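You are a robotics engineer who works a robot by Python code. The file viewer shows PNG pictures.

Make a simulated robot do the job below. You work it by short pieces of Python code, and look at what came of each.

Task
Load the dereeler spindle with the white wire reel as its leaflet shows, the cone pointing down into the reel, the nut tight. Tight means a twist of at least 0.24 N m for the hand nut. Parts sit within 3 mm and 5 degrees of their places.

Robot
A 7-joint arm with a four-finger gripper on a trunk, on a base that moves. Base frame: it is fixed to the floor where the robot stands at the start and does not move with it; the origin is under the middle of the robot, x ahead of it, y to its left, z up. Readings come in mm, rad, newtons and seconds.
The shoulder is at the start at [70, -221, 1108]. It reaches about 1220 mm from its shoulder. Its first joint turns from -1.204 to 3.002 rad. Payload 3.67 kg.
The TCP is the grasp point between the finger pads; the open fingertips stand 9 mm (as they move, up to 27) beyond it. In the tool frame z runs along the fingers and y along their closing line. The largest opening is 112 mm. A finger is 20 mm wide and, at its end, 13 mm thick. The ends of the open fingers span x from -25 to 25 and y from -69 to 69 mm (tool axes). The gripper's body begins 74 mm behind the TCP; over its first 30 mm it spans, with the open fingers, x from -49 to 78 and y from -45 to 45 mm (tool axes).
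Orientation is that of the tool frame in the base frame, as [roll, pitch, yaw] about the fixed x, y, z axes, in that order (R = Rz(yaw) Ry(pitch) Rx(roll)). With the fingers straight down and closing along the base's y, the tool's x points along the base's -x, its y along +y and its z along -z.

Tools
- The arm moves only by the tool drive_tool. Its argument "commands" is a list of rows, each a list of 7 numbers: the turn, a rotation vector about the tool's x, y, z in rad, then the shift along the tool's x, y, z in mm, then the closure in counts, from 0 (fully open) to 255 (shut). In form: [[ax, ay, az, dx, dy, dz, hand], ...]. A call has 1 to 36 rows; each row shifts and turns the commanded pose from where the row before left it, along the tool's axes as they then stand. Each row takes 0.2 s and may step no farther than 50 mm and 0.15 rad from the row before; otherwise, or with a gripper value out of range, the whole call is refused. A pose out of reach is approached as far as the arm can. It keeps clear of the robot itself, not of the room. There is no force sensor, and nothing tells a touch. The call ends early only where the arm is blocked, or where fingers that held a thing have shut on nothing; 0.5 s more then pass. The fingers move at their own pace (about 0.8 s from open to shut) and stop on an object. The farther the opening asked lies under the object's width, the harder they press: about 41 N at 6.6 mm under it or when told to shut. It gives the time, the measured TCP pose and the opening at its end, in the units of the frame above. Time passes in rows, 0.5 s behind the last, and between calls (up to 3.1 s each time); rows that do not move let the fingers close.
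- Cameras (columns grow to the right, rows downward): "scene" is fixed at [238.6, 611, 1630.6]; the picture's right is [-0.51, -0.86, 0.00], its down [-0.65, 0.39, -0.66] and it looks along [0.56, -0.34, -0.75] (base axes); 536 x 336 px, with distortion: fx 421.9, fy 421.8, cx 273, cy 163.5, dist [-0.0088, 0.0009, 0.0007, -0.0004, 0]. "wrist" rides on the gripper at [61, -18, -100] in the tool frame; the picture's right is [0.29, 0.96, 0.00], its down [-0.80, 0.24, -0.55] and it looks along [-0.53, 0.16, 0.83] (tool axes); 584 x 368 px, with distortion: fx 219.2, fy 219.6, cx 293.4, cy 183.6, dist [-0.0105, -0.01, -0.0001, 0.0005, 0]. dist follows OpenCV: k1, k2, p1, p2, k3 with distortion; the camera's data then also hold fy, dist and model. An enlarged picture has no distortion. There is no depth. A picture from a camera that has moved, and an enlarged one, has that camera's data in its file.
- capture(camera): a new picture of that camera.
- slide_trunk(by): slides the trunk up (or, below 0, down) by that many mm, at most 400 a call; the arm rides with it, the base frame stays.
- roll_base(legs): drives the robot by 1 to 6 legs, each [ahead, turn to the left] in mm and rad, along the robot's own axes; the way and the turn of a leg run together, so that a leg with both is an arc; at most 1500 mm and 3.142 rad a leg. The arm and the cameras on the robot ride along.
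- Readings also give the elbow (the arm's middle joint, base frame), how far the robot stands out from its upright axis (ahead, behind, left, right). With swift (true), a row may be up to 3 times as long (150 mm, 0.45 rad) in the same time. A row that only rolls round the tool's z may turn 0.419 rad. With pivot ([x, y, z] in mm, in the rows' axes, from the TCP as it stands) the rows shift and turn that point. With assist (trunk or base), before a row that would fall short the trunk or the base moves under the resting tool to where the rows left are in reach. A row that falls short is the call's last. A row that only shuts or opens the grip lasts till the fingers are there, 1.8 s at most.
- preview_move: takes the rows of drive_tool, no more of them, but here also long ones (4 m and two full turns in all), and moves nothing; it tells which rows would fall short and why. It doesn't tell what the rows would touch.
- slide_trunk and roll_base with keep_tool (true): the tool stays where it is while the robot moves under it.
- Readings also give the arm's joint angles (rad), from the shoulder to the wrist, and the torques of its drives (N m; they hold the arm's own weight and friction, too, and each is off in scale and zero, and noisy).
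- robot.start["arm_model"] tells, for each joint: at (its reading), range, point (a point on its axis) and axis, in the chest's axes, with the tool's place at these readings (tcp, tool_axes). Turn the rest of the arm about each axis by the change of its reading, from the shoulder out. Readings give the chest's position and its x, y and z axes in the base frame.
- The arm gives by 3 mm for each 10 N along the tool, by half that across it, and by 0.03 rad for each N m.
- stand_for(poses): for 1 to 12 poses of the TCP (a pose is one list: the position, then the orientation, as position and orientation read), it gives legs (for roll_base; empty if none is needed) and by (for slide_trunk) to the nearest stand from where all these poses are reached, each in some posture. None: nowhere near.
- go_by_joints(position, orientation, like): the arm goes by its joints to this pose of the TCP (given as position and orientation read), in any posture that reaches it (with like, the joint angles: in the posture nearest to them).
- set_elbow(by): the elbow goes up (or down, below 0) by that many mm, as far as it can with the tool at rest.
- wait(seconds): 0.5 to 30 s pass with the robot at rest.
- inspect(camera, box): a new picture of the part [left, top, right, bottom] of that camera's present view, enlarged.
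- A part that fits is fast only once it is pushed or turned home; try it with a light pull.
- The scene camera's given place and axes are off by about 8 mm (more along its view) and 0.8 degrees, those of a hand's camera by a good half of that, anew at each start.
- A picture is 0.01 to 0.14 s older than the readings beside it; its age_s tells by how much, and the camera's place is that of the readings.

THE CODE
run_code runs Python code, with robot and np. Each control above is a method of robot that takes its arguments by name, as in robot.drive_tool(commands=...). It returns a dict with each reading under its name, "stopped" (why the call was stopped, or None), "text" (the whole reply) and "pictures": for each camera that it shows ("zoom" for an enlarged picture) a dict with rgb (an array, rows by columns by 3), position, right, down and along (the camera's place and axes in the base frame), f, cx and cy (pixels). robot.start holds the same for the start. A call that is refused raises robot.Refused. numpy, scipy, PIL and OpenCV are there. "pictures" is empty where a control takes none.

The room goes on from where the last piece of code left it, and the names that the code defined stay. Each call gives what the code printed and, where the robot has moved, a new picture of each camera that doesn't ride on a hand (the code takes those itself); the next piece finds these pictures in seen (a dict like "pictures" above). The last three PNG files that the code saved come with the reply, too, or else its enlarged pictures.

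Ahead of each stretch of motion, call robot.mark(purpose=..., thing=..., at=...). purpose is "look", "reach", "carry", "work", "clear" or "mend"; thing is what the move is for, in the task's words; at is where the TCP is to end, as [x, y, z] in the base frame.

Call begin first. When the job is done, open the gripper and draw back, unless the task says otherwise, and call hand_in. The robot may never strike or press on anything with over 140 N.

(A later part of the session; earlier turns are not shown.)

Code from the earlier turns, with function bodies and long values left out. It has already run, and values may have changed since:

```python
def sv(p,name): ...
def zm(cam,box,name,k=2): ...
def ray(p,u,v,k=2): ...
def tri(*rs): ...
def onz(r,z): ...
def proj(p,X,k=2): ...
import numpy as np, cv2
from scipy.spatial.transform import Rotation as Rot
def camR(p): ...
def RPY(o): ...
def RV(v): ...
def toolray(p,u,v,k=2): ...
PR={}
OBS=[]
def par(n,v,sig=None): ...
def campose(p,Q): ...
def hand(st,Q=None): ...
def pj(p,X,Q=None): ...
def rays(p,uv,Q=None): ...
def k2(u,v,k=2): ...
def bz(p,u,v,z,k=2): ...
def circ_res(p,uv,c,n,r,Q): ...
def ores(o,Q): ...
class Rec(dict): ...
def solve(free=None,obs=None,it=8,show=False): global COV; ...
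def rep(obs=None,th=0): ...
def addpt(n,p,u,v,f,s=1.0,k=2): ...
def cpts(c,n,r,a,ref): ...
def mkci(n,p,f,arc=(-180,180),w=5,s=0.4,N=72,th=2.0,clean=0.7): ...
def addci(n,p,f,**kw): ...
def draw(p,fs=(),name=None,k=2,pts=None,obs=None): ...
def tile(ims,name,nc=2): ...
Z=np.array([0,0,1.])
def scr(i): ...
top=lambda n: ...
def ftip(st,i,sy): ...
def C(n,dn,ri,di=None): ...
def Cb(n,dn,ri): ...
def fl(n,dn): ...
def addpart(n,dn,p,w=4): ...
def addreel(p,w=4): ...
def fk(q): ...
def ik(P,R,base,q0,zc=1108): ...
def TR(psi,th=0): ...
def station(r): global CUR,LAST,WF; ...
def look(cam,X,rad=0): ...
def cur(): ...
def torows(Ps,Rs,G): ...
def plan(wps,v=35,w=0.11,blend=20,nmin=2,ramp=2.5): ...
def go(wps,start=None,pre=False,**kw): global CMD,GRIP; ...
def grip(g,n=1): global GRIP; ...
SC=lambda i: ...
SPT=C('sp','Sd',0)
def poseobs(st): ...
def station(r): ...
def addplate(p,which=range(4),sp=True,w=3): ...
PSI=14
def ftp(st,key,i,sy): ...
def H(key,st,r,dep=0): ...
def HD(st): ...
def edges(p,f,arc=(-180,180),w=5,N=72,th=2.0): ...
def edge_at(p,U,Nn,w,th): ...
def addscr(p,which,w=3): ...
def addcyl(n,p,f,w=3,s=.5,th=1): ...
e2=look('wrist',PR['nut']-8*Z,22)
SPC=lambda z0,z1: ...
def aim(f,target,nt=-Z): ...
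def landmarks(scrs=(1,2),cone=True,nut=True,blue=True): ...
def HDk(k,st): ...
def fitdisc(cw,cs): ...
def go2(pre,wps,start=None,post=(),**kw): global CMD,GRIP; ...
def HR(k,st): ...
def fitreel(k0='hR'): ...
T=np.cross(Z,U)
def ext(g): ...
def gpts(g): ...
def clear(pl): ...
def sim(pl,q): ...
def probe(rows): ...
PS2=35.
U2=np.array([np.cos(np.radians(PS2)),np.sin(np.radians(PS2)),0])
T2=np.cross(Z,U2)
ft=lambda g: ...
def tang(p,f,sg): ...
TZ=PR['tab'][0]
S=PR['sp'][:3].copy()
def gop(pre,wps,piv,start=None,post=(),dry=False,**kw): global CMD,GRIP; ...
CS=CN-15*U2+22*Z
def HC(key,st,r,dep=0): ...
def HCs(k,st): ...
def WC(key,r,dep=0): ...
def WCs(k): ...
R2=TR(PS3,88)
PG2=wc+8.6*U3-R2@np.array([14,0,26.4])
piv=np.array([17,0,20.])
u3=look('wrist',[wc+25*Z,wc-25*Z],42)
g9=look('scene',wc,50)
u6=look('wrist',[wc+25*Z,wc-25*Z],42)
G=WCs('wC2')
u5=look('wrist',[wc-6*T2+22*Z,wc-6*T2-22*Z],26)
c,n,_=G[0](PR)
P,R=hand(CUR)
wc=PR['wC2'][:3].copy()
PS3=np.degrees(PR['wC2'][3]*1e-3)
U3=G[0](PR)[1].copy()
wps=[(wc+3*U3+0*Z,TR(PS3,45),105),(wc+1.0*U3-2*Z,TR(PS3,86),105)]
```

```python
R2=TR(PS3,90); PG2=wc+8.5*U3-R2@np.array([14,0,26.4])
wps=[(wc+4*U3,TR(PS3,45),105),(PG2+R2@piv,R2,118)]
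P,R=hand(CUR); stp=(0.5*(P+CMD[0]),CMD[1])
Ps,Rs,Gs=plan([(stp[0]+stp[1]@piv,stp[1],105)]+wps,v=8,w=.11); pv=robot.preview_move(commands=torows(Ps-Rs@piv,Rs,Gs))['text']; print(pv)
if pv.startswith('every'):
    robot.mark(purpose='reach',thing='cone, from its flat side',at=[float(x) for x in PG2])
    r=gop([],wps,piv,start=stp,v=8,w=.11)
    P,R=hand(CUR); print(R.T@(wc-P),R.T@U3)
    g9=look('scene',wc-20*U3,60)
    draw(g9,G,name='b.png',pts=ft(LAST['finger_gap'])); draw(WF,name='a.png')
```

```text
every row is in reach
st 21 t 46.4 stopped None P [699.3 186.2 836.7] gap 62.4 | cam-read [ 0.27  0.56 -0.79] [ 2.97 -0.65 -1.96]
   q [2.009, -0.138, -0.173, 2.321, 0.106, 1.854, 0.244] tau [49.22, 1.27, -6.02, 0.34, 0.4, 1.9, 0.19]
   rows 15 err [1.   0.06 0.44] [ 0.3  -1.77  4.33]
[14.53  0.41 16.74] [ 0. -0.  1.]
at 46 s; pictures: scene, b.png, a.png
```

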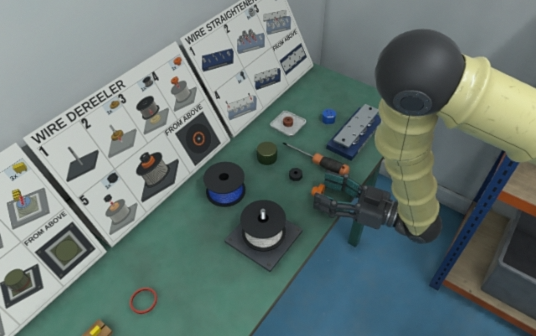

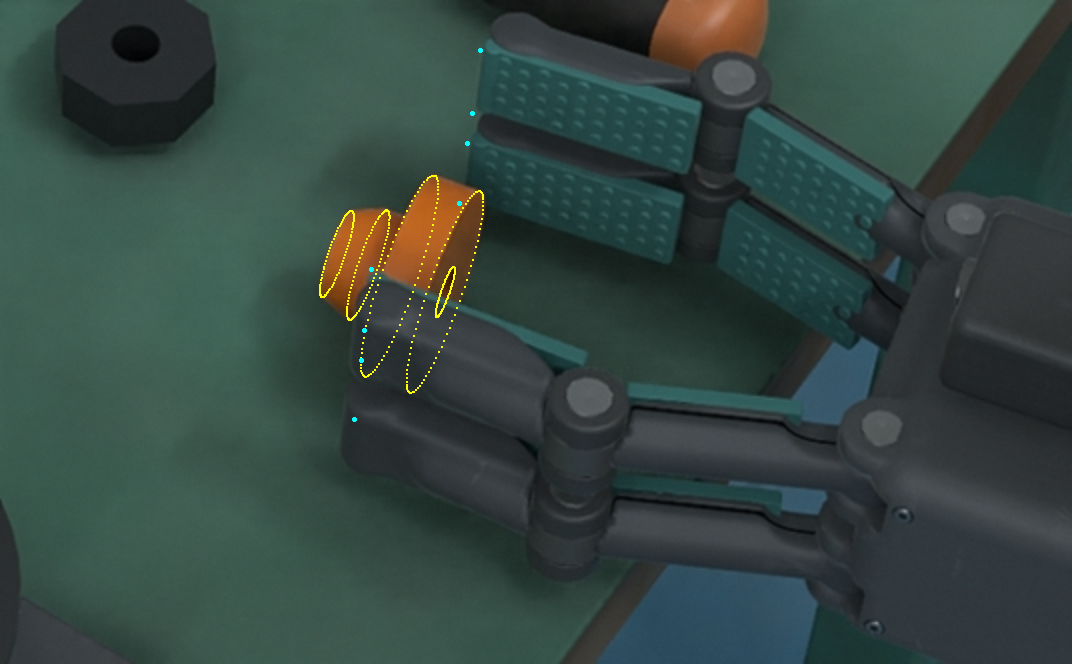

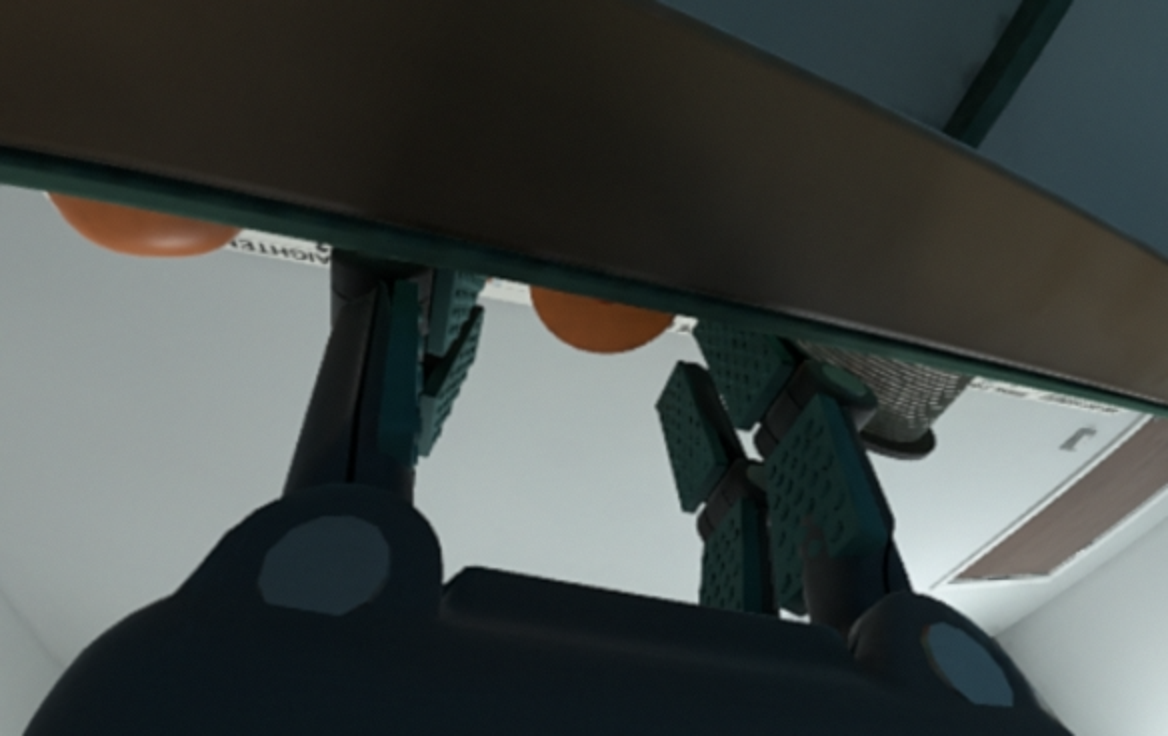

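```python
r=grip([140,156,180])
solve(free=['s%d'%CUR]); P,R=hand(CUR); c0=R.T@(wc-P); c0[1]=0; print(c0)
g9=look('scene',wc,50); draw(g9,G,name='c.png')
if 41<LAST['finger_gap']<46:
    RV0=TR(PSI); tgt=S+29*Z
    wps=[(wc+45*Z,TR(PS3,72),180),(np.r_[wc[:2],935]+30*T,TR(PS3,28),180),(S+52*Z,RV0,180),(tgt,RV0,180)]
    Ps,Rs,Gs=plan([(CMD[0]+CMD[1]@c0,CMD[1],180)]+wps,v=28,w=.11,blend=22); pl=(Ps-Rs@c0,Rs,Gs); clear(pl); print(sim(pl,LAST['joint angles'])[:,4])
    print('tip',np.c_[np.linalg.norm((Ps+24*Rs[:,:,2]-S)[:,:2],axis=1),(Ps+24*Rs[:,:,2]-S)[:,2]][-9:].round())
    pv=robot.preview_move(commands=torows(*pl))['text']; print(pv)
```

```text
st 22 t 47.5 stopped None P [697.9 185.2 837.2] gap 42.9 | cam-read [ 1.06  1.41 -0.8 ] [ 2.76 -0.37 -1.3 ]
   q [2.009, -0.138, -0.173, 2.321, 0.105, 1.857, 0.244] tau [49.32, 1.54, -6.1, 0.66, 0.44, 1.47, 0.09]
[15.07  0.   18.08]
[698. 186. 836.] tab fing 7.8 body 21.4 39 sd
[699. 186. 840.] tab fing 11.6 body 22.0 39 sd
[699. 187. 850.] tab fing 22.6 body 24.8 40 sd
[701. 188. 868.] tab fing 37.5 body 32.0 42 sd
[702. 190. 884.] tab fing 51.5 body 47.0 51 sd
[703. 193. 896.] tab fing 62.2 body 65.8 63 sd
[703. 199. 907.] tab fing 71.3 body 84.7 76 sd
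[704. 204. 917.] tab fing 80.5 body 104.1 85 sd
[704. 209. 927.] tab fing 89.8 body 123.7 86 reel
[704. 214. 936.] tab fing 99.3 body 143.2 85 reel
[705. 219. 946.] tab fing 108.9 body 162.7 86 reel
[705. 226. 955.] tab fing 118.2 body 181.2 86 reel
[706. 244. 960.] tab fing 124.8 body 195.3 77 reel
[706. 271. 964.] tab fing 129.3 body 206.3 65 reel
[707. 298. 967.] tab fing 134.0 body 217.7 55 spin
[707. 325. 971.] tab fing 138.9 body 229.1 42 spin
[707. 351. 974.] tab fing 144.0 body 240.0 42 spin
[708. 371. 969.] tab fing 141.6 body 241.6 38 spin
[708. 376. 959.] tab fing 131.6 body 232.5 30 spin
[708. 376. 954.] tab fing 126.2 body 227.1 25 spin
[ 0.1   0.08  0.03 -0.02 -0.06 -0.11 -0.17 -0.22 -0.27 -0.32 -0.34 -0.32
 -0.27 -0.22 -0.17 -0.12 -0.09 -0.08 -0.08]
tip [[143.   4.]
 [127.   9.]
 [102.  13.]
 [ 76.  16.]
 [ 50.  20.]
 [ 25.  24.]
 [  5.  21.]
 [  0.  10.]
 [  0.   5.]]
every row is in reach
at 48 s; pictures: scene, c.png
```

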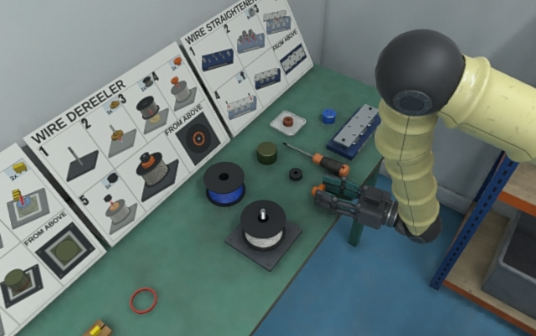

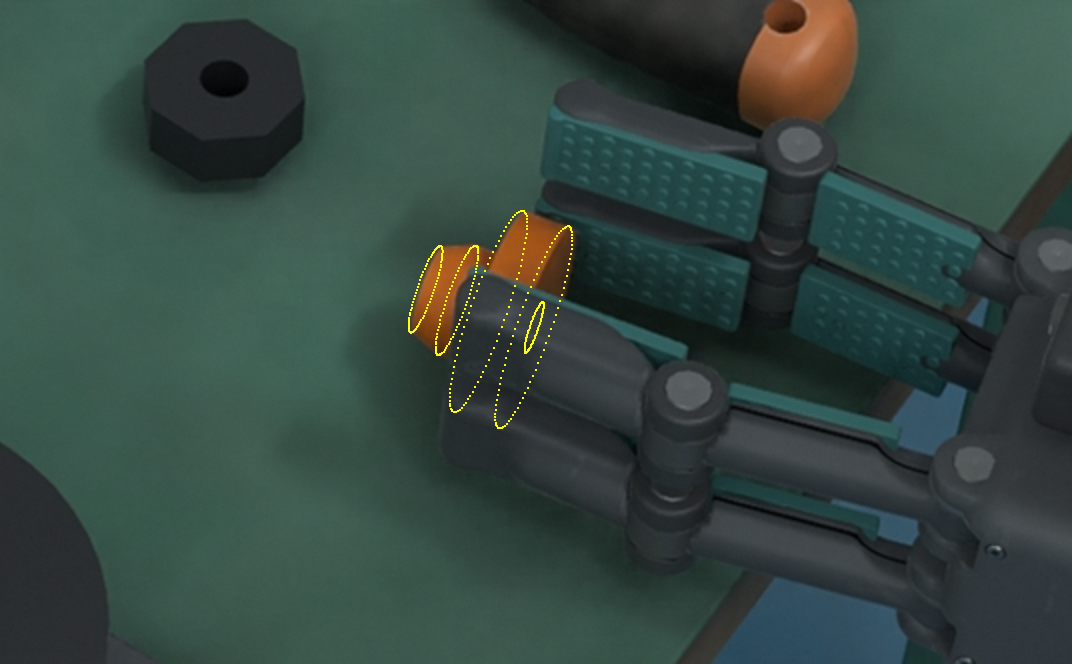

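```python
robot.mark(purpose='carry',thing='cone, pointing down into the reel',at=[float(x) for x in np.r_[S[:2],TZ+86]-RV0@c0])
r=gop([],wps,c0,v=28,w=.11,blend=22)
L=landmarks(scrs=(1,2),cone=False,nut=True,blue=False)
par('hK',[*c0,0,0])
def fitcone(k0,tipvis=True):
    k='hK%d'%CUR; par(k,PR[k0],[3,3,3,60,60]); F=HCs(k,CUR); cc=F[0](PR)[0]
    cw=look('wrist',cc-3*Z,27); cs=look('scene',cc-15*Z,40)
    for w in (8,4,2):
        addci('hK0',cw,F[0],w=w); addci('hK1',cw,F[1],w=w,th=1.2); solve(free=[k])
    for w in (4,2):
        addci('hK2',cw,F[2],w=w,arc=(-40,40),s=.6)
        addci('hK0',cs,F[0],w=w); addci('hK1',cs,F[1],w=w,arc=(0,190),th=1); addci('hK2',cs,F[2],w=w,arc=(0,80))
        solve(free=[k,'s%d'%CUR])
    c,n,_=F[3](PR); print(PR[k],COV[k],'\ncone tip',c,n*1e3,'off',c-PR['sp'][:3])
    rep([o for o in OBS if o.get('p',{}).get('st')==CUR],th=.4)
    draw(cw,F[:3],name='a.png'); draw(cs,F+[SPT],name='b.png'); draw(WF,name='c.png',k=1); return F
F=fitcone('hK')
```

```text
st 23 t 51.7 stopped None P [708.1 376.1 954.8] gap 42.5 | cam-read [-0.78 -0.36 -2.2 ] [-1.86 -0.83 -2.07]
   q [2.456, -0.08, 0.103, 1.66, -0.007, -0.787, 0.536] tau [55.2, 4.4, -2.59, -10.71, -0.13, 0.01, 0.11]
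   rows 19 err [ 0.43 -0.06  1.28] [ 1.79 -4.7   4.25]
[16.21 -0.11 16.94  4.16  6.15] [0.03 0.02 0.09 4.08 3.06] 
cone tip [692.72 371.63 912.68] [   0.59   -3.68 -999.99] off [-0.32 -0.89  6.25]
at 52 s; pictures: scene, a.png, b.png, c.png
```

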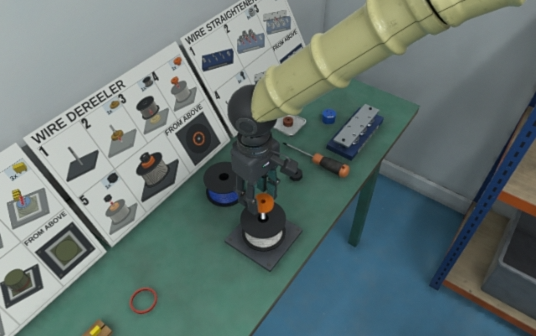

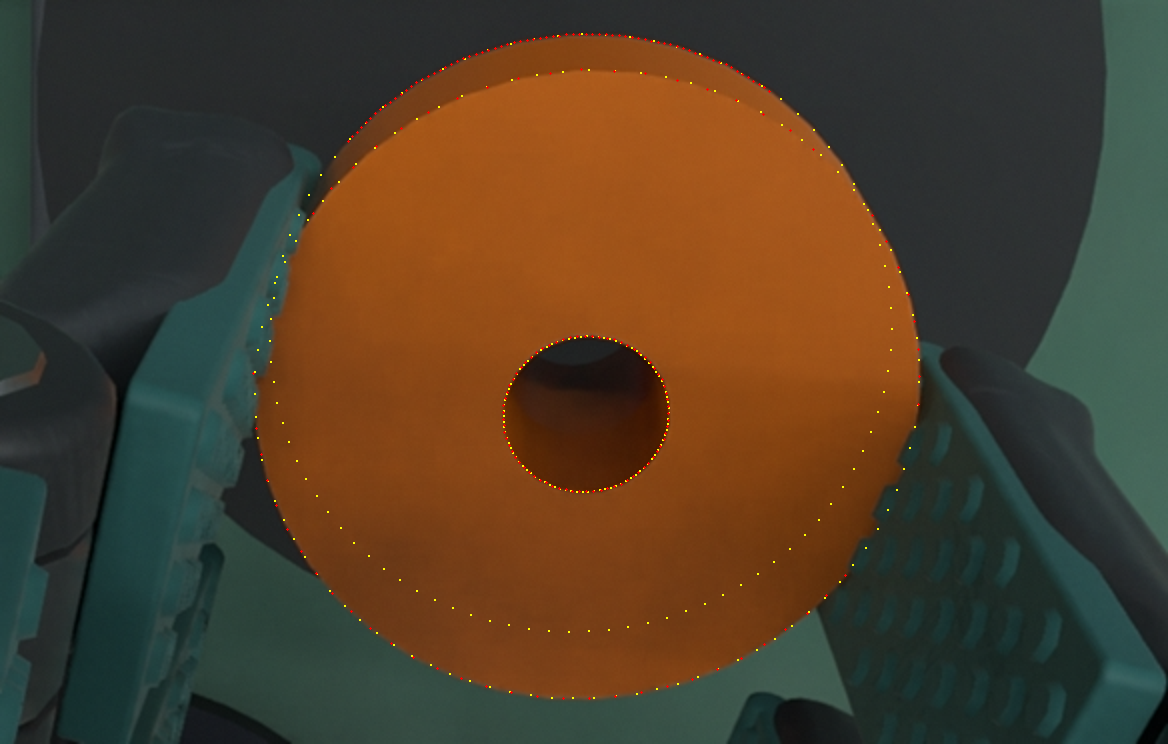

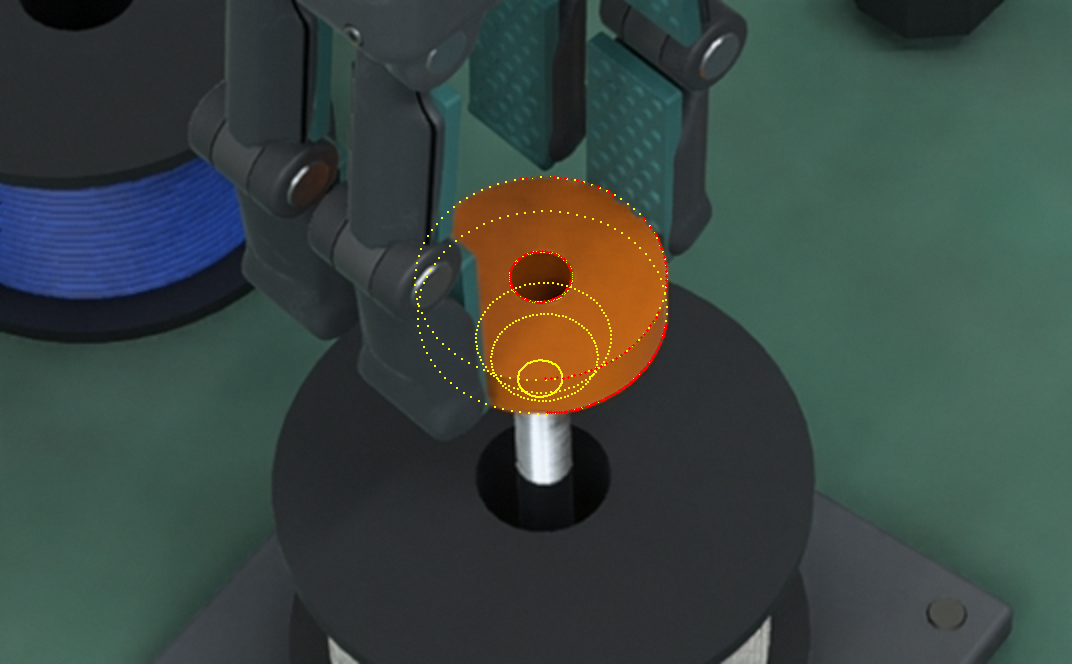

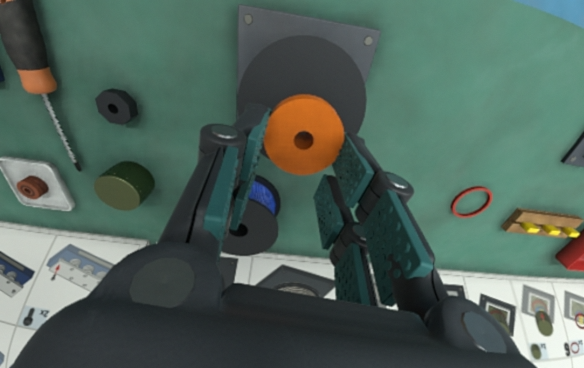

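```python
dxy=np.array([.35,.85,0])
r=go2([],[(CMD[0]+dxy-3*Z,CMD[1],180),(CMD[0]+dxy-15*Z,CMD[1],180)],v=5,blend=1,ramp=1.5)
L=landmarks(scrs=(1,2),cone=False,nut=True,blue=False)
F=fitcone('hK23')
```

```text
st 24 t 53.2 stopped None P [708.2 377.1 938.4] gap 42.5 | cam-read [-2.14 -0.77  0.63] [-2.47 -1.61 -1.11]
   q [2.436, -0.084, 0.101, 1.66, -0.007, -0.768, 0.536] tau [55.2, 4.08, -2.06, -10.91, -0.01, 0.04, 0.11]
   rows 5 err [ 0.18  0.09 -0.12] [ 1.79 -4.7   4.25]
[16.23 -0.13 16.82  3.04  6.17] [0.03 0.02 0.09 4.13 3.12] 
cone tip [692.72 373.04 898.04] [    0.35    -2.55 -1000.  ] off [-0.32  0.52 -8.4 ]
at 53 s; pictures: scene, a.png, b.png, c.png
```

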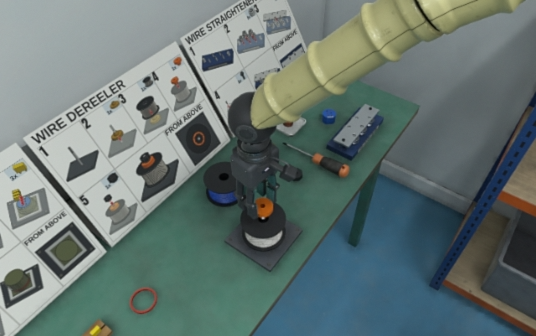

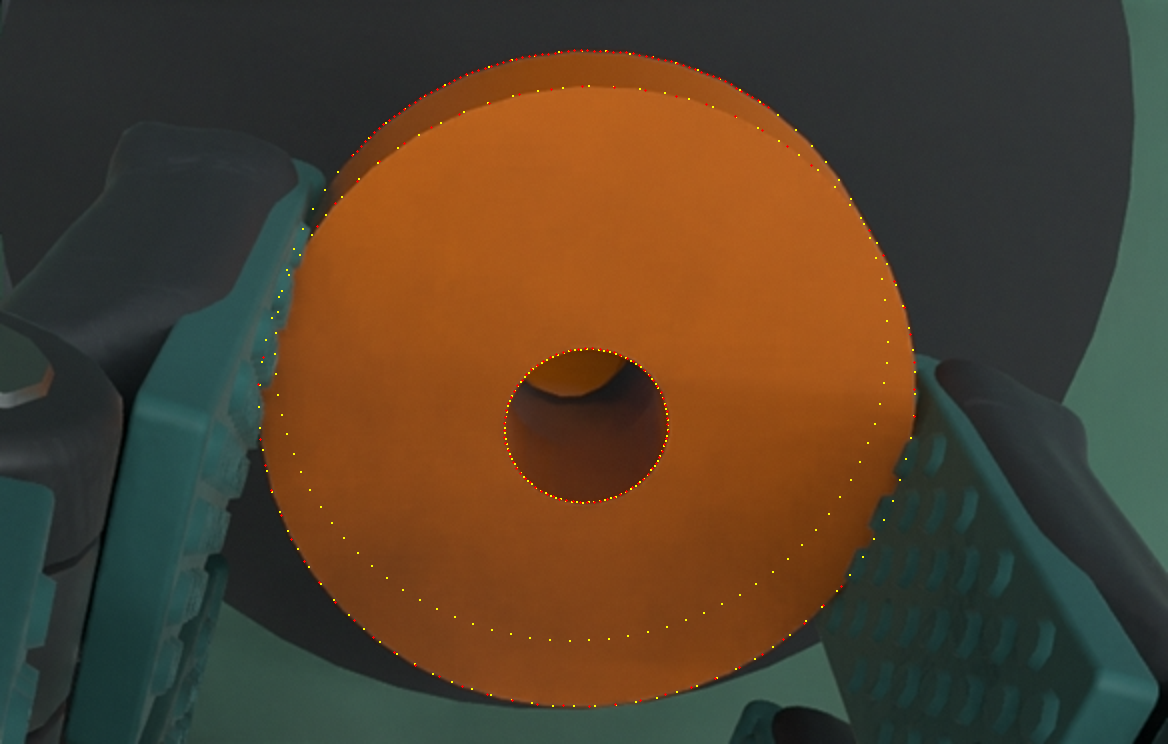

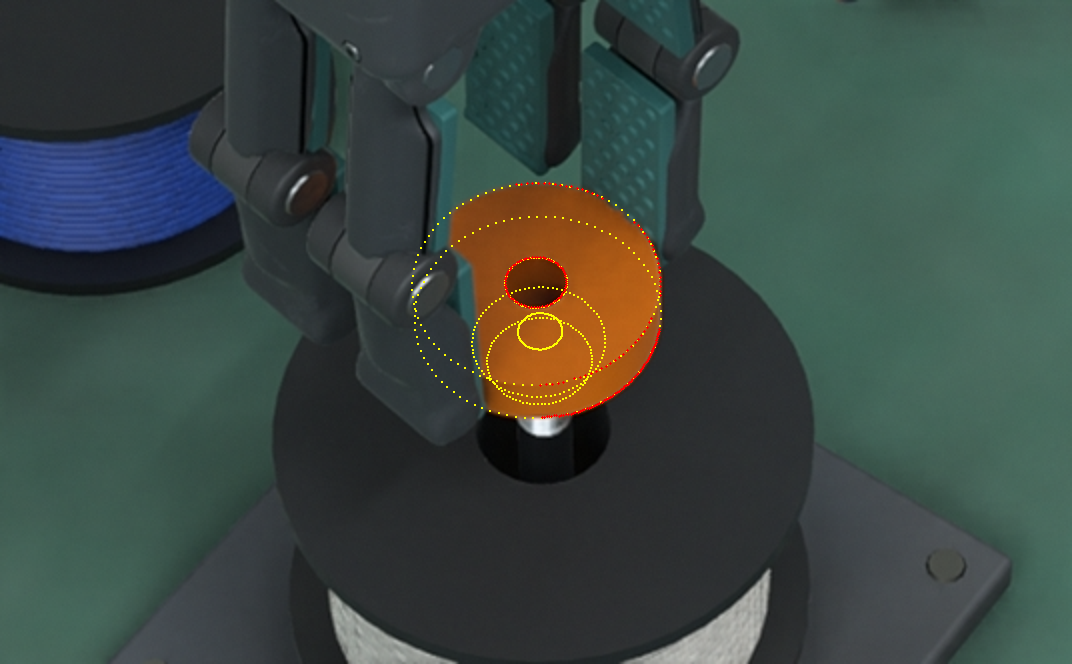

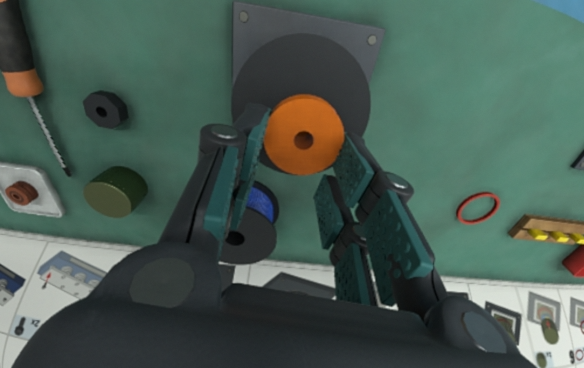

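```python
r=go2([],[(CMD[0]+[.1,-.2,-35.9],CMD[1],180)],v=8)
L=landmarks(scrs=(1,2),cone=False,nut=True,blue=False)
F=fitcone('hK24'); print('flat face over table',F[0](PR)[0][2]-TZ)
NT=PR['nut'].copy()
cs=np.array([bz(e2,u-584,v-372,NT[2],1)-NT for u,v in[(737,519),(782,475),(869,492),(944,559),(960,631),(915,668),(836,654),(762,594)]])
print(np.linalg.norm(cs,axis=1),np.degrees(np.arctan2(cs[:,1],cs[:,0]))%45)
```

```text
st 25 t 54.8 stopped None P [707.3 376.1 903.2] gap 42.5 | cam-read [0.91 0.27 0.83] [-1.2  -2.15 -2.52]
   q [2.389, -0.079, 0.106, 1.667, -0.026, -0.714, 0.552] tau [55.61, 3.49, -1.9, -9.79, 0.03, 0.01, 0.2]
   rows 7 err [-0.82 -0.71  0.58] [ 3.73 -4.22  4.25]
[16.08 -0.   16.66 18.63 24.62] [0.04 0.03 0.09 4.17 3.72] 
cone tip [692.28 372.25 862.53] [ -12.35  -20.91 -999.71] off [ -0.76  -0.27 -43.9 ]
scr1 wrist 25 36 rms 0.54 mean 0.22
scr2 wrist 25 36 rms 0.46 mean 0.19
hK0 wrist 25 28 rms 1.23 mean -0.59
hK2 wrist 25 72 rms 0.54 mean 0.48
hK1 scene 25 63 rms 0.46 mean 0.17
flat face over table 86.08104675130642
[17.82 17.95 18.1  18.19 18.04 17.82 17.73 17.7 ] [41.13 40.66 41.23 41.08 41.47 41.95 42.28 41.69]
at 55 s; pictures: scene, a.png, b.png, c.png
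```

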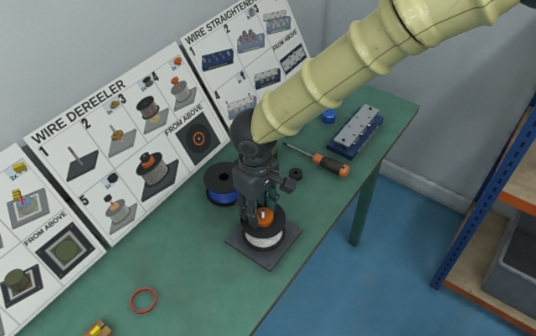

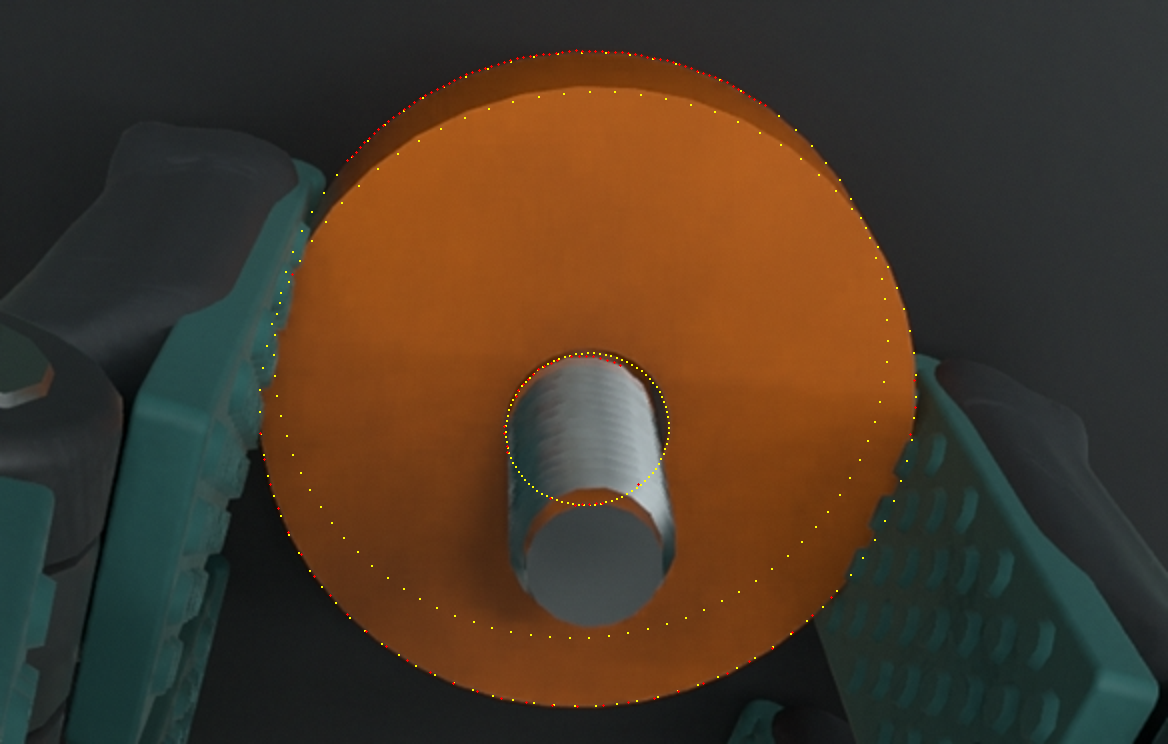

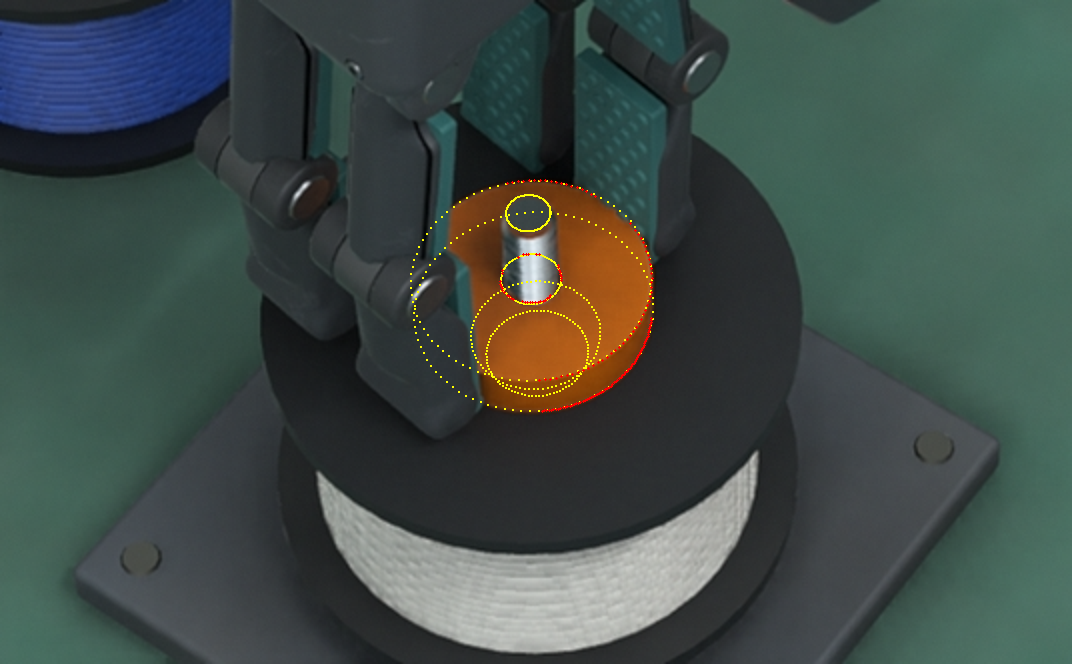

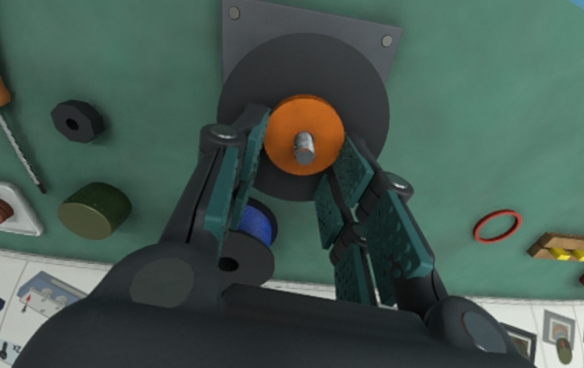

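```python
OBS[:]=[o for o in OBS if not(o['n'].startswith('hK') and o['p']['st']==25)]
P,R=hand(CUR)
robot.mark(purpose='clear',thing='cone',at=[float(P[0]),float(P[1]),948])
r=go2([120],[(np.r_[CMD[0][:2],948],CMD[1],120)],v=25)
RN=TR(108.9); PN=np.r_[NT[:2],832.5]
robot.mark(purpose='reach',thing='hand nut',at=[float(x) for x in PN])
wps=[(np.r_[NT[:2]+[-25,40],925],TR(85),120),(PN+50*Z,RN,120),(PN+20*Z,RN,120)]
clear(plan([(*CMD,120)]+wps,v=28,w=.135))
r=go2([],wps,v=28,w=.135)
L=landmarks(scrs=(0,),cone=False,nut=True,blue=False)
P,R=hand(CUR); print(P,R.T@(NT-P),1e3*Rot.from_matrix(R@RN.T).as_rotvec())
oc=lambda c,a,r=18:np.array([c+r*np.array([np.cos(x),np.sin(x),0]) for x in np.radians(a+45*np.arange(8))])
g10=look('scene',[S[0],S[1],860],60)
draw(L['n'],name='a.png',pts=oc(NT,41.4)); draw(g10,name='b.png'); draw(WF,name='c.png',k=1);
```

```text
st 26 t 56.7 stopped None P [707.6 377.3 948.7] gap 59.7 | cam-read [-0.5  -1.19 -0.3 ] [-2.06 -2.14 -2.05]
   q [2.449, -0.073, 0.112, 1.66, -0.021, -0.78, 0.548] tau [54.69, 3.9, -1.76, -11.1, -0.01, -0.13, 0.07]
   rows 6 err [-0.52  0.49  0.7 ] [ 3.73 -4.22  4.25]
[708. 377. 948.] tab fing 122.8 body 221.6 31 spin
[710. 374. 948.] tab fing 122.3 body 221.1 28 spin
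[714. 366. 946.] tab fing 120.9 body 219.6 20 spin
[722. 353. 944.] tab fing 118.4 body 217.1 14 spin
[729. 340. 941.] tab fing 116.0 body 214.7 12 spin
[737. 326. 939.] tab fing 113.5 body 212.2 19 spin
[745. 313. 936.] tab fing 111.0 body 209.8 31 spin
[752. 300. 934.] tab fing 108.6 body 207.3 34 reel
[760. 287. 931.] tab fing 106.1 body 204.8 33 reel
[768. 273. 929.] tab fing 103.7 body 202.4 39 reel
[775. 260. 926.] tab fing 101.0 body 199.8 50 reel
[783. 247. 919.] tab fing 93.5 body 192.2 63 reel
[791. 234. 906.] tab fing 80.4 body 179.1 55 green
[799. 222. 892.] tab fing 66.9 body 165.6 41 green
[804. 214. 873.] tab fing 48.2 body 147.0 28 green
[805. 213. 858.] tab fing 32.8 body 131.5 19 nut
[805. 213. 852.] tab fing 27.3 body 126.1 15 nut
st 27 t 60.3 stopped None P [804.8 211.6 853.6] gap 59.7 | cam-read [-0.45  0.27 -2.4 ] [ 0.14 -1.45 -0.29]
   q [2.321, 0.436, 0.236, 1.723, -0.723, -0.754, -0.836] tau [55.18, -6.53, 7.68, -8.03, 0.02, 0.01, 0.17]
   rows 16 err [ 0.26 -1.2   1.1 ] [-1.14  0.24 -2.07]
[805.42 211.91 852.37] [-1.16  0.54 32.01] [-0.7  -0.2  -2.11]
at 60 s; pictures: scene, a.png, b.png, c.png
```

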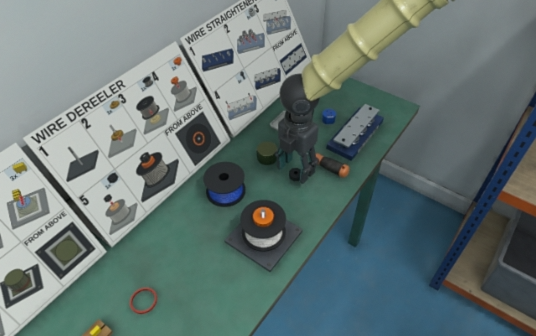

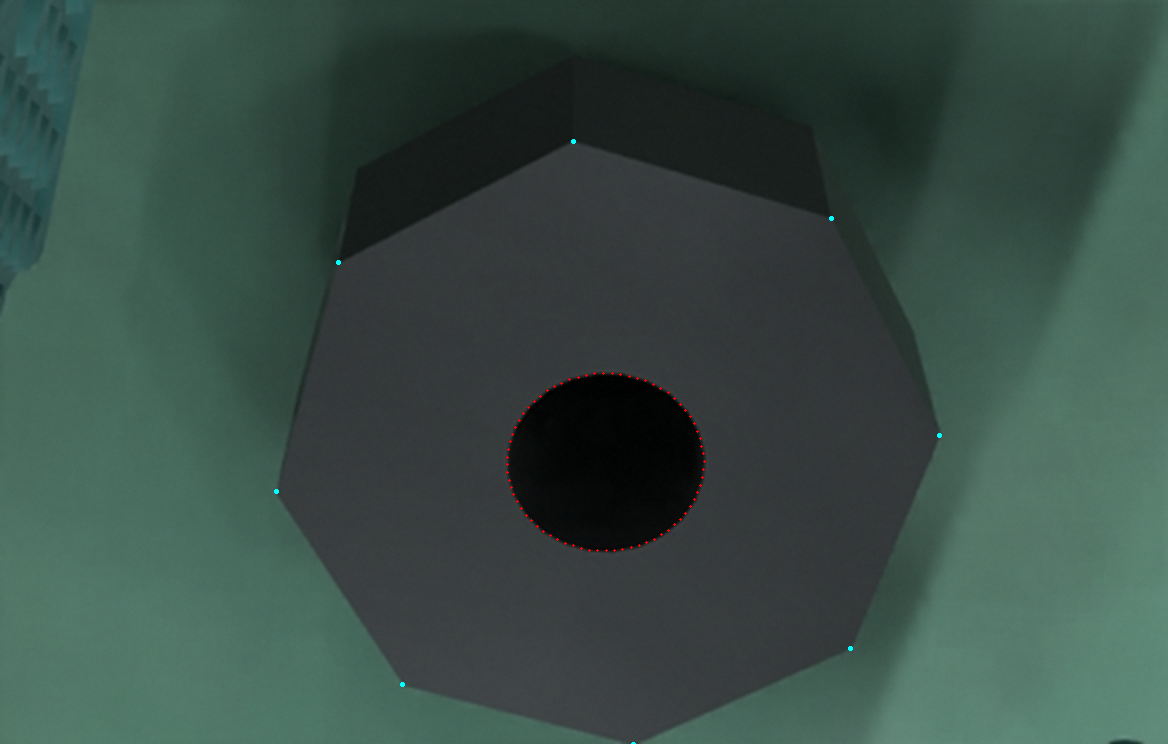

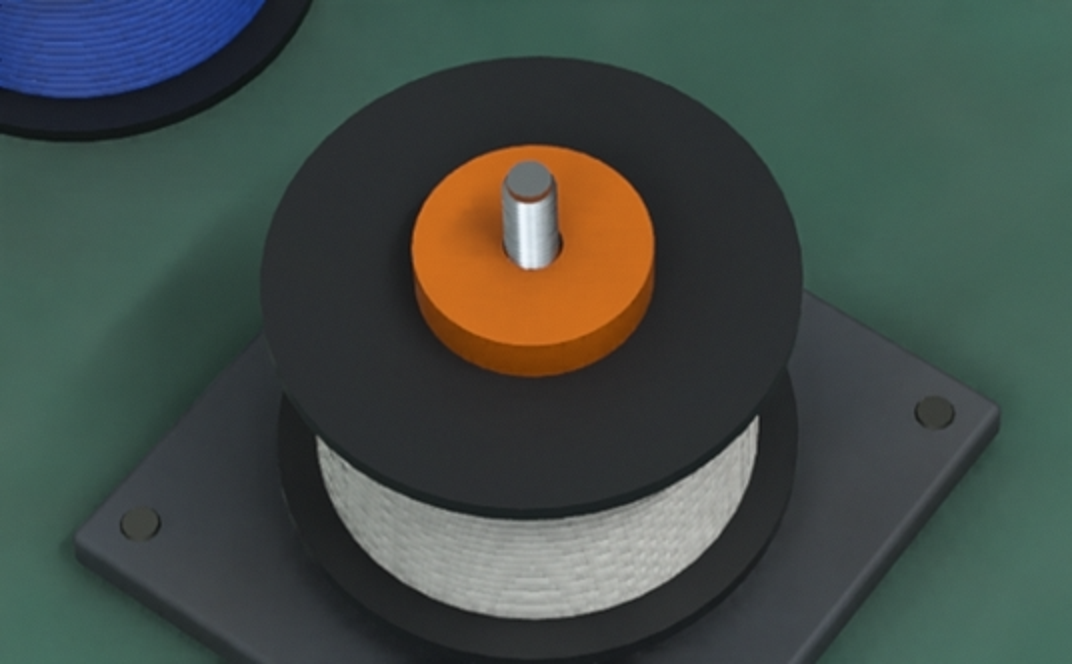

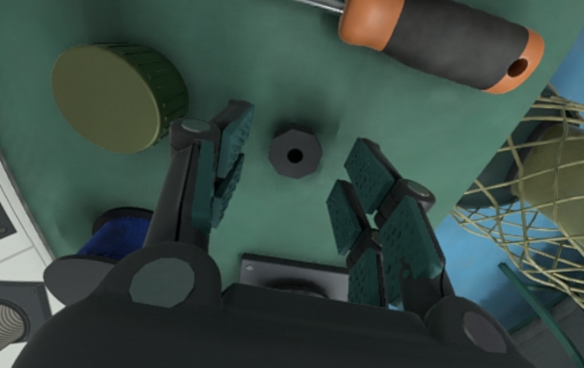

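```python
print(PR['hD'],PR['hR11'])
gc=np.r_[(PR['hD'][:2]+PR['hR11'][:2])/2,0]
dd=R@(R.T@(NT-P)-gc); dd[2]=832.6-P[2]; print(dd)
r=go2([],[(CMD[0]+dd,CMD[1],145)],v=10,ramp=1.5)
solve(free=['s%d'%CUR])
L=landmarks(scrs=(),cone=False,nut=True,blue=False)
P,R=hand(CUR); nn=R.T@(NT-P); print(P,nn)
if abs(nn[0]-gc[0])<1.0 and abs(nn[1])<1.5:
    r=grip(205); solve(free=['s%d'%CUR])
    n3=look('wrist',NT-5*Z,28); draw(n3,name='a.png',pts=oc(NT,41.4))
```

```text
[-0.17 -0.23  2.85 -3.92 -4.61] [ 0.26 -0.23 -7.7   3.03  3.89]
[ -1.11   0.87 -19.77]
st 28 t 61.4 stopped None P [804.1 211.6 832.9] gap 49.1 | cam-read [-1.07  0.74 -0.61] [ 0.48 -0.08 -2.27]
   q [2.293, 0.428, 0.232, 1.721, -0.728, -0.726, -0.831] tau [55.65, -5.6, 7.76, -8.37, -0.08, 0.04, 0.1]
   rows 4 err [ 0.67 -2.07  0.17] [-1.46  1.18 -2.07]
[804.   212.94 832.49] [ 0.29 -0.5  12.14]
st 29 t 62.2 stopped None P [804.3 212.7 833.2] gap 33.1 | cam-read [-0.26  1.32 -1.77] [-1.05 -2.16 -0.43]
   q [2.292, 0.428, 0.232, 1.721, -0.728, -0.724, -0.831] tau [55.91, -5.96, 7.62, -8.35, -0.02, -0.03, 0.11]
at 62 s; pictures: scene, a.png
```

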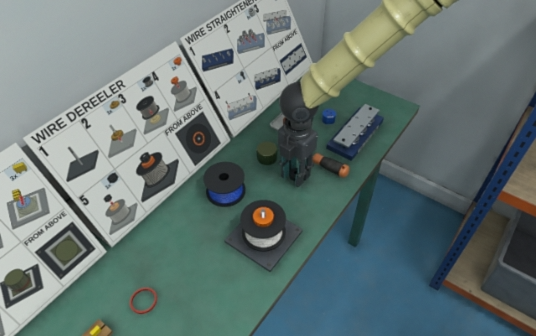

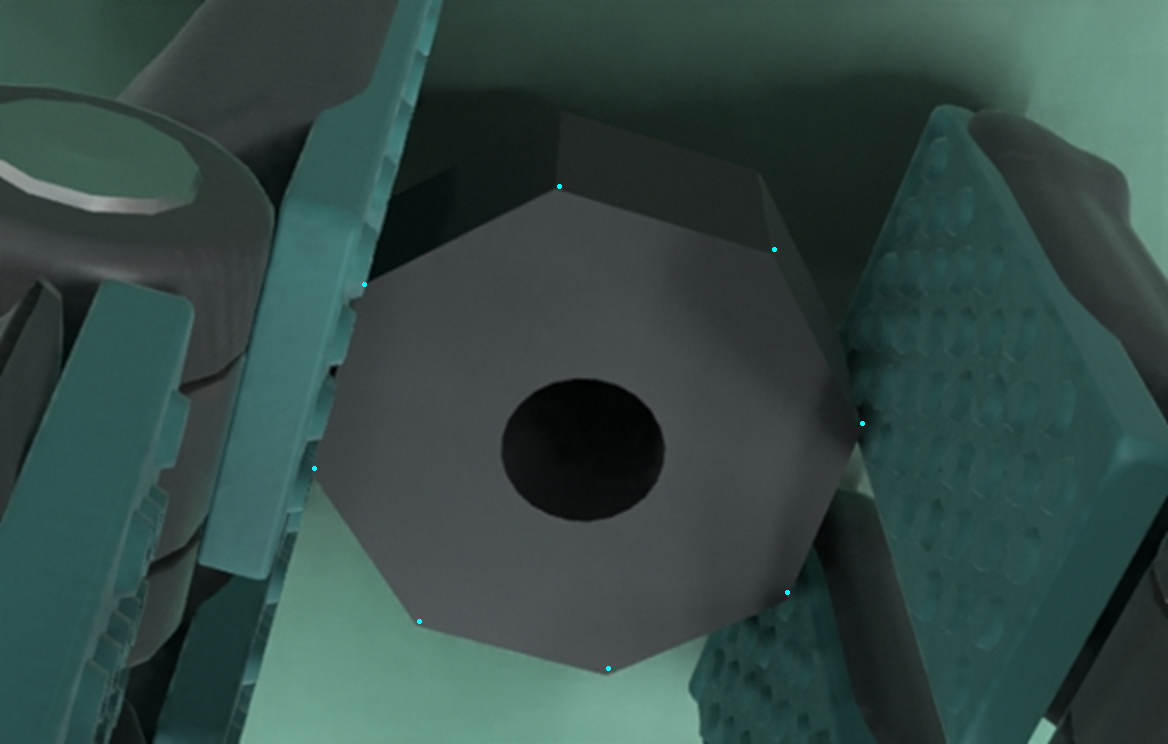

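```python
PS0=194.
wps=[(np.r_[NT[:2]+[-5,8],905],TR(125),205),(np.r_[S[:2]+[55,-80],962],TR(160),205),(np.r_[S[:2],962],TR(PS0),205),(np.r_[S[:2],943],TR(PS0),205)]
pl=plan([(*CMD,205)]+wps,v=28,w=.135); clear(pl); rows=torows(*pl)
pv=robot.preview_move(commands=rows+[[0,0,.4,0,0,0,205]]*(36-len(rows)))['text']; print(len(rows),pv)
pv=robot.preview_move(commands=rows)['text']; print(pv)
robot.mark(purpose='carry',thing='hand nut onto the dereeler spindle',at=[float(S[0]),float(S[1]),935])
if pv.startswith('every'):
    P,R=hand(CUR)
    r=go2([],wps,start=(0.5*(P+CMD[0]),CMD[1]),v=28,w=.135); solve(free=['s%d'%CUR])
    g11=look('scene',S+10*Z,50); draw(g11,name='b.png'); draw(WF,name='a.png',pts=np.array([scr(i)(PR) for i in range(4)]))
```

```text
[803. 214. 833.] tab fing 5.3 body 106.3 0 nut
[803. 214. 838.] tab fing 10.7 body 111.7 0 nut
[802. 216. 854.] tab fing 26.9 body 127.8 8 nut
[801. 218. 881.] tab fing 53.8 body 154.8 35 nut
[797. 224. 904.] tab fing 76.9 body 177.9 57 green
[787. 238. 919.] tab fing 91.2 body 192.2 71 green
[776. 253. 931.] tab fing 103.4 body 204.4 72 reel
[765. 269. 943.] tab fing 115.6 body 216.6 61 reel
[754. 284. 955.] tab fing 127.6 body 228.5 59 reel
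[743. 300. 962.] tab fing 134.1 body 235.1 57 spin
[731. 318. 962.] tab fing 134.6 body 235.6 41 spin
[718. 336. 962.] tab fing 134.6 body 235.6 31 spin
[706. 353. 962.] tab fing 134.6 body 235.6 31 spin
[696. 368. 958.] tab fing 130.5 body 231.5 27 spin
[693. 373. 948.] tab fing 121.0 body 222.0 18 spin
[693. 373. 943.] tab fing 115.6 body 216.6 13 spin
15 would fall short: row 30, 31, 32, 33, 34, 35, 36 (row 30: the arm would meet the robot's body; short by 0.0 mm and 0.14 rad; another posture of the arm reaches the last pose; with assist the robot looks for a place from which the rows are in reach)
every row is in reach
st 30 t 65.7 stopped None P [692.6 372.9 941.6] gap 33.1 | cam-read [-0.09  0.36  0.18] [ 0.81  1.8  -1.57]
   q [2.26, 0.401, 0.667, 1.696, -0.911, -1.021, -1.93] tau [56.43, -1.57, 12.57, -8.01, 0.08, 0.0, 0.13]
   rows 15 err [-0.44  0.38 -1.4 ] [ 1.3  -2.77 -3.35]
at 66 s; pictures: scene, b.png, a.png
```

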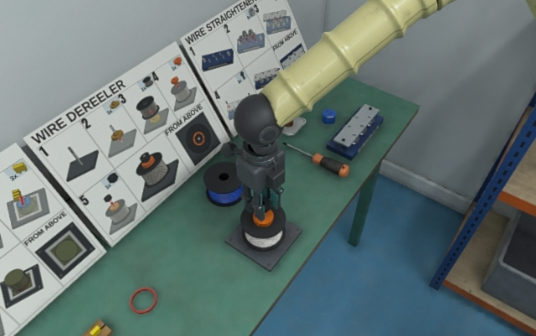

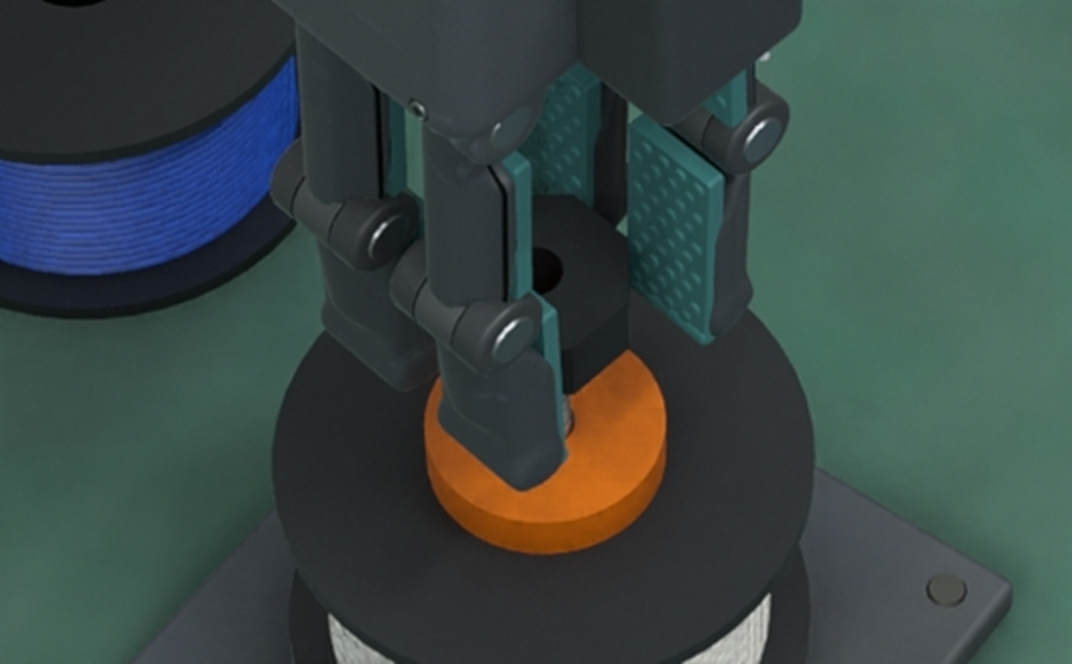

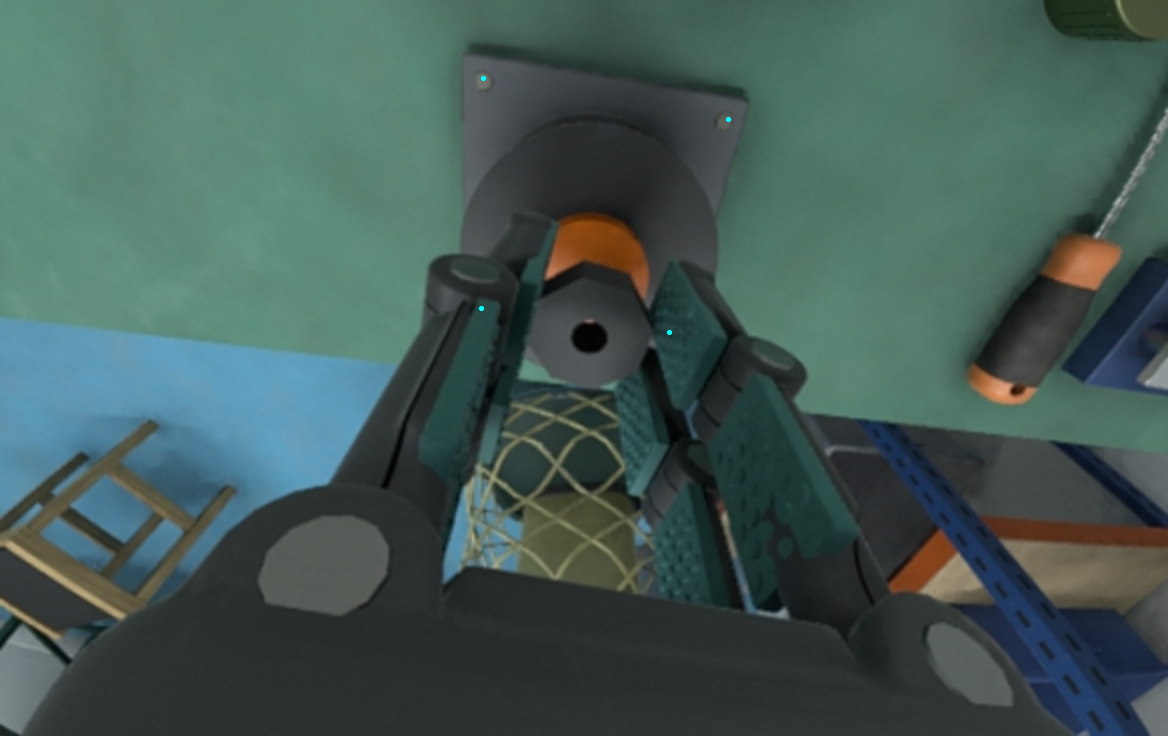

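```python
L=landmarks(scrs=(0,3),cone=False,nut=False,blue=False)
def addline(n,p,f,w=3,s=.5,th=1,rng=(.15,.85)):
    A,B=f(PR); Uu=pj(p,A+np.outer(np.linspace(*rng,16),B-A)); t=Uu[-1]-Uu[0]; t/=np.linalg.norm(t); nn=np.array([t[1],-t[0]])
    uv=edge_at(p,Uu,np.tile(nn,(16,1)),w,th)
    OBS[:]=[o for o in OBS if not(o['n']==n and o.get('p') is p)]
    if len(uv)<8: return
    d=(uv-Uu[0])@nn; uv=uv[abs(d-np.median(d))<1.0]
    if len(uv)<8: return
    h=len(uv)//2; m=np.array([uv[:h].mean(0),uv[h:].mean(0)])
    def ff(Q):
        a,b=pj(p,np.array(f(Q)),Q); t=(b-a)/np.linalg.norm(b-a); return (m-a)@np.array([t[1],-t[0]])
    OBS.append(dict(k='x',n=n,p=p,uv=uv,f=ff,s=s))
def ncor(k,st,i,dep,Q):
    K=Q[k]; P,R=hand(st,Q); E=RV([K[3]*1e-3,K[4]*1e-3,0]); a=K[5]*1e-3+np.pi/8+i*np.pi/4
    return P+R@(K[:3]+E@np.array([18*np.cos(a),18*np.sin(a),dep]))
def nedge(k,st,i,dep): return lambda Q:(ncor(k,st,i-1,dep,Q),ncor(k,st,i,dep,Q))  # face i has normal at i*45 deg
par('hN',[0.3,-.2,12.1,0,0,0])
def fitnut(k0,sc=((0,0),(1,0),(4,14)),hole=True,pic=True):
    k='hN%d'%CUR; par(k,PR[k0],[2,2,2,10,10,50]); st=CUR
    F=[HC(k,st,PR['Nd'][0]),HC(k,st,11,20)]; cc=F[0](PR)[0]
    cw=look('wrist',cc-5*Z,25); cs=look('scene',cc-15*Z,30) if sc else None
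    for w in (6,2):
        if hole: addci('hN0',cw,F[0],w=w,arc=(50,310))
        for i,dep in[(0,0),(-1,0),(3,0),(4,0),(5,0),(0,14),(-1,14)]: addline('hNe%d_%d'%(i,dep),cw,nedge(k,st,i,dep),w=w)
        solve(free=[k])
    for w in (4,2):
        if sc:
            if hole: addci('hN0',cs,F[0],w=w,arc=(10,170))
            for i,dep in sc: addline('hNe%d_%d'%(i,dep),cs,nedge(k,st,i,dep),w=w,rng=(.3,.85))
            solve(free=[k,'s%d'%st])
    c,n,_=F[1](PR); print(PR[k],COV[k],'\nnut bottom',c,n*1e3,'off',c-PR['sp'][:3],'hand',hand(st)[0])
    rep([o for o in OBS if o.get('p',{}).get('st')==CUR],th=.5)
    pts=np.array([ncor(k,st,i,d,PR) for i in range(8) for d in(0,14)])
    if pic:
        draw(cw,F[:1]+[SPT],name='a.png',pts=pts)
        if sc: draw(cs,F[:1]+[SPT],name='b.png',pts=pts)
    return F
F=fitnut('hN',sc=((1,0),(4,14),(4,0)))
```

```text
[  0.76  -0.44  11.23 -21.41  -1.39  -2.69] [0.05 0.02 0.1  3.9  2.74 6.43] 
nut bottom [693.63 372.71 911.55] [   7.04  -20.22 -999.77] off [0.59 0.19 5.11] hand [692.82 372.49 942.77]
at 66 s; pictures: a.png, b.png
```

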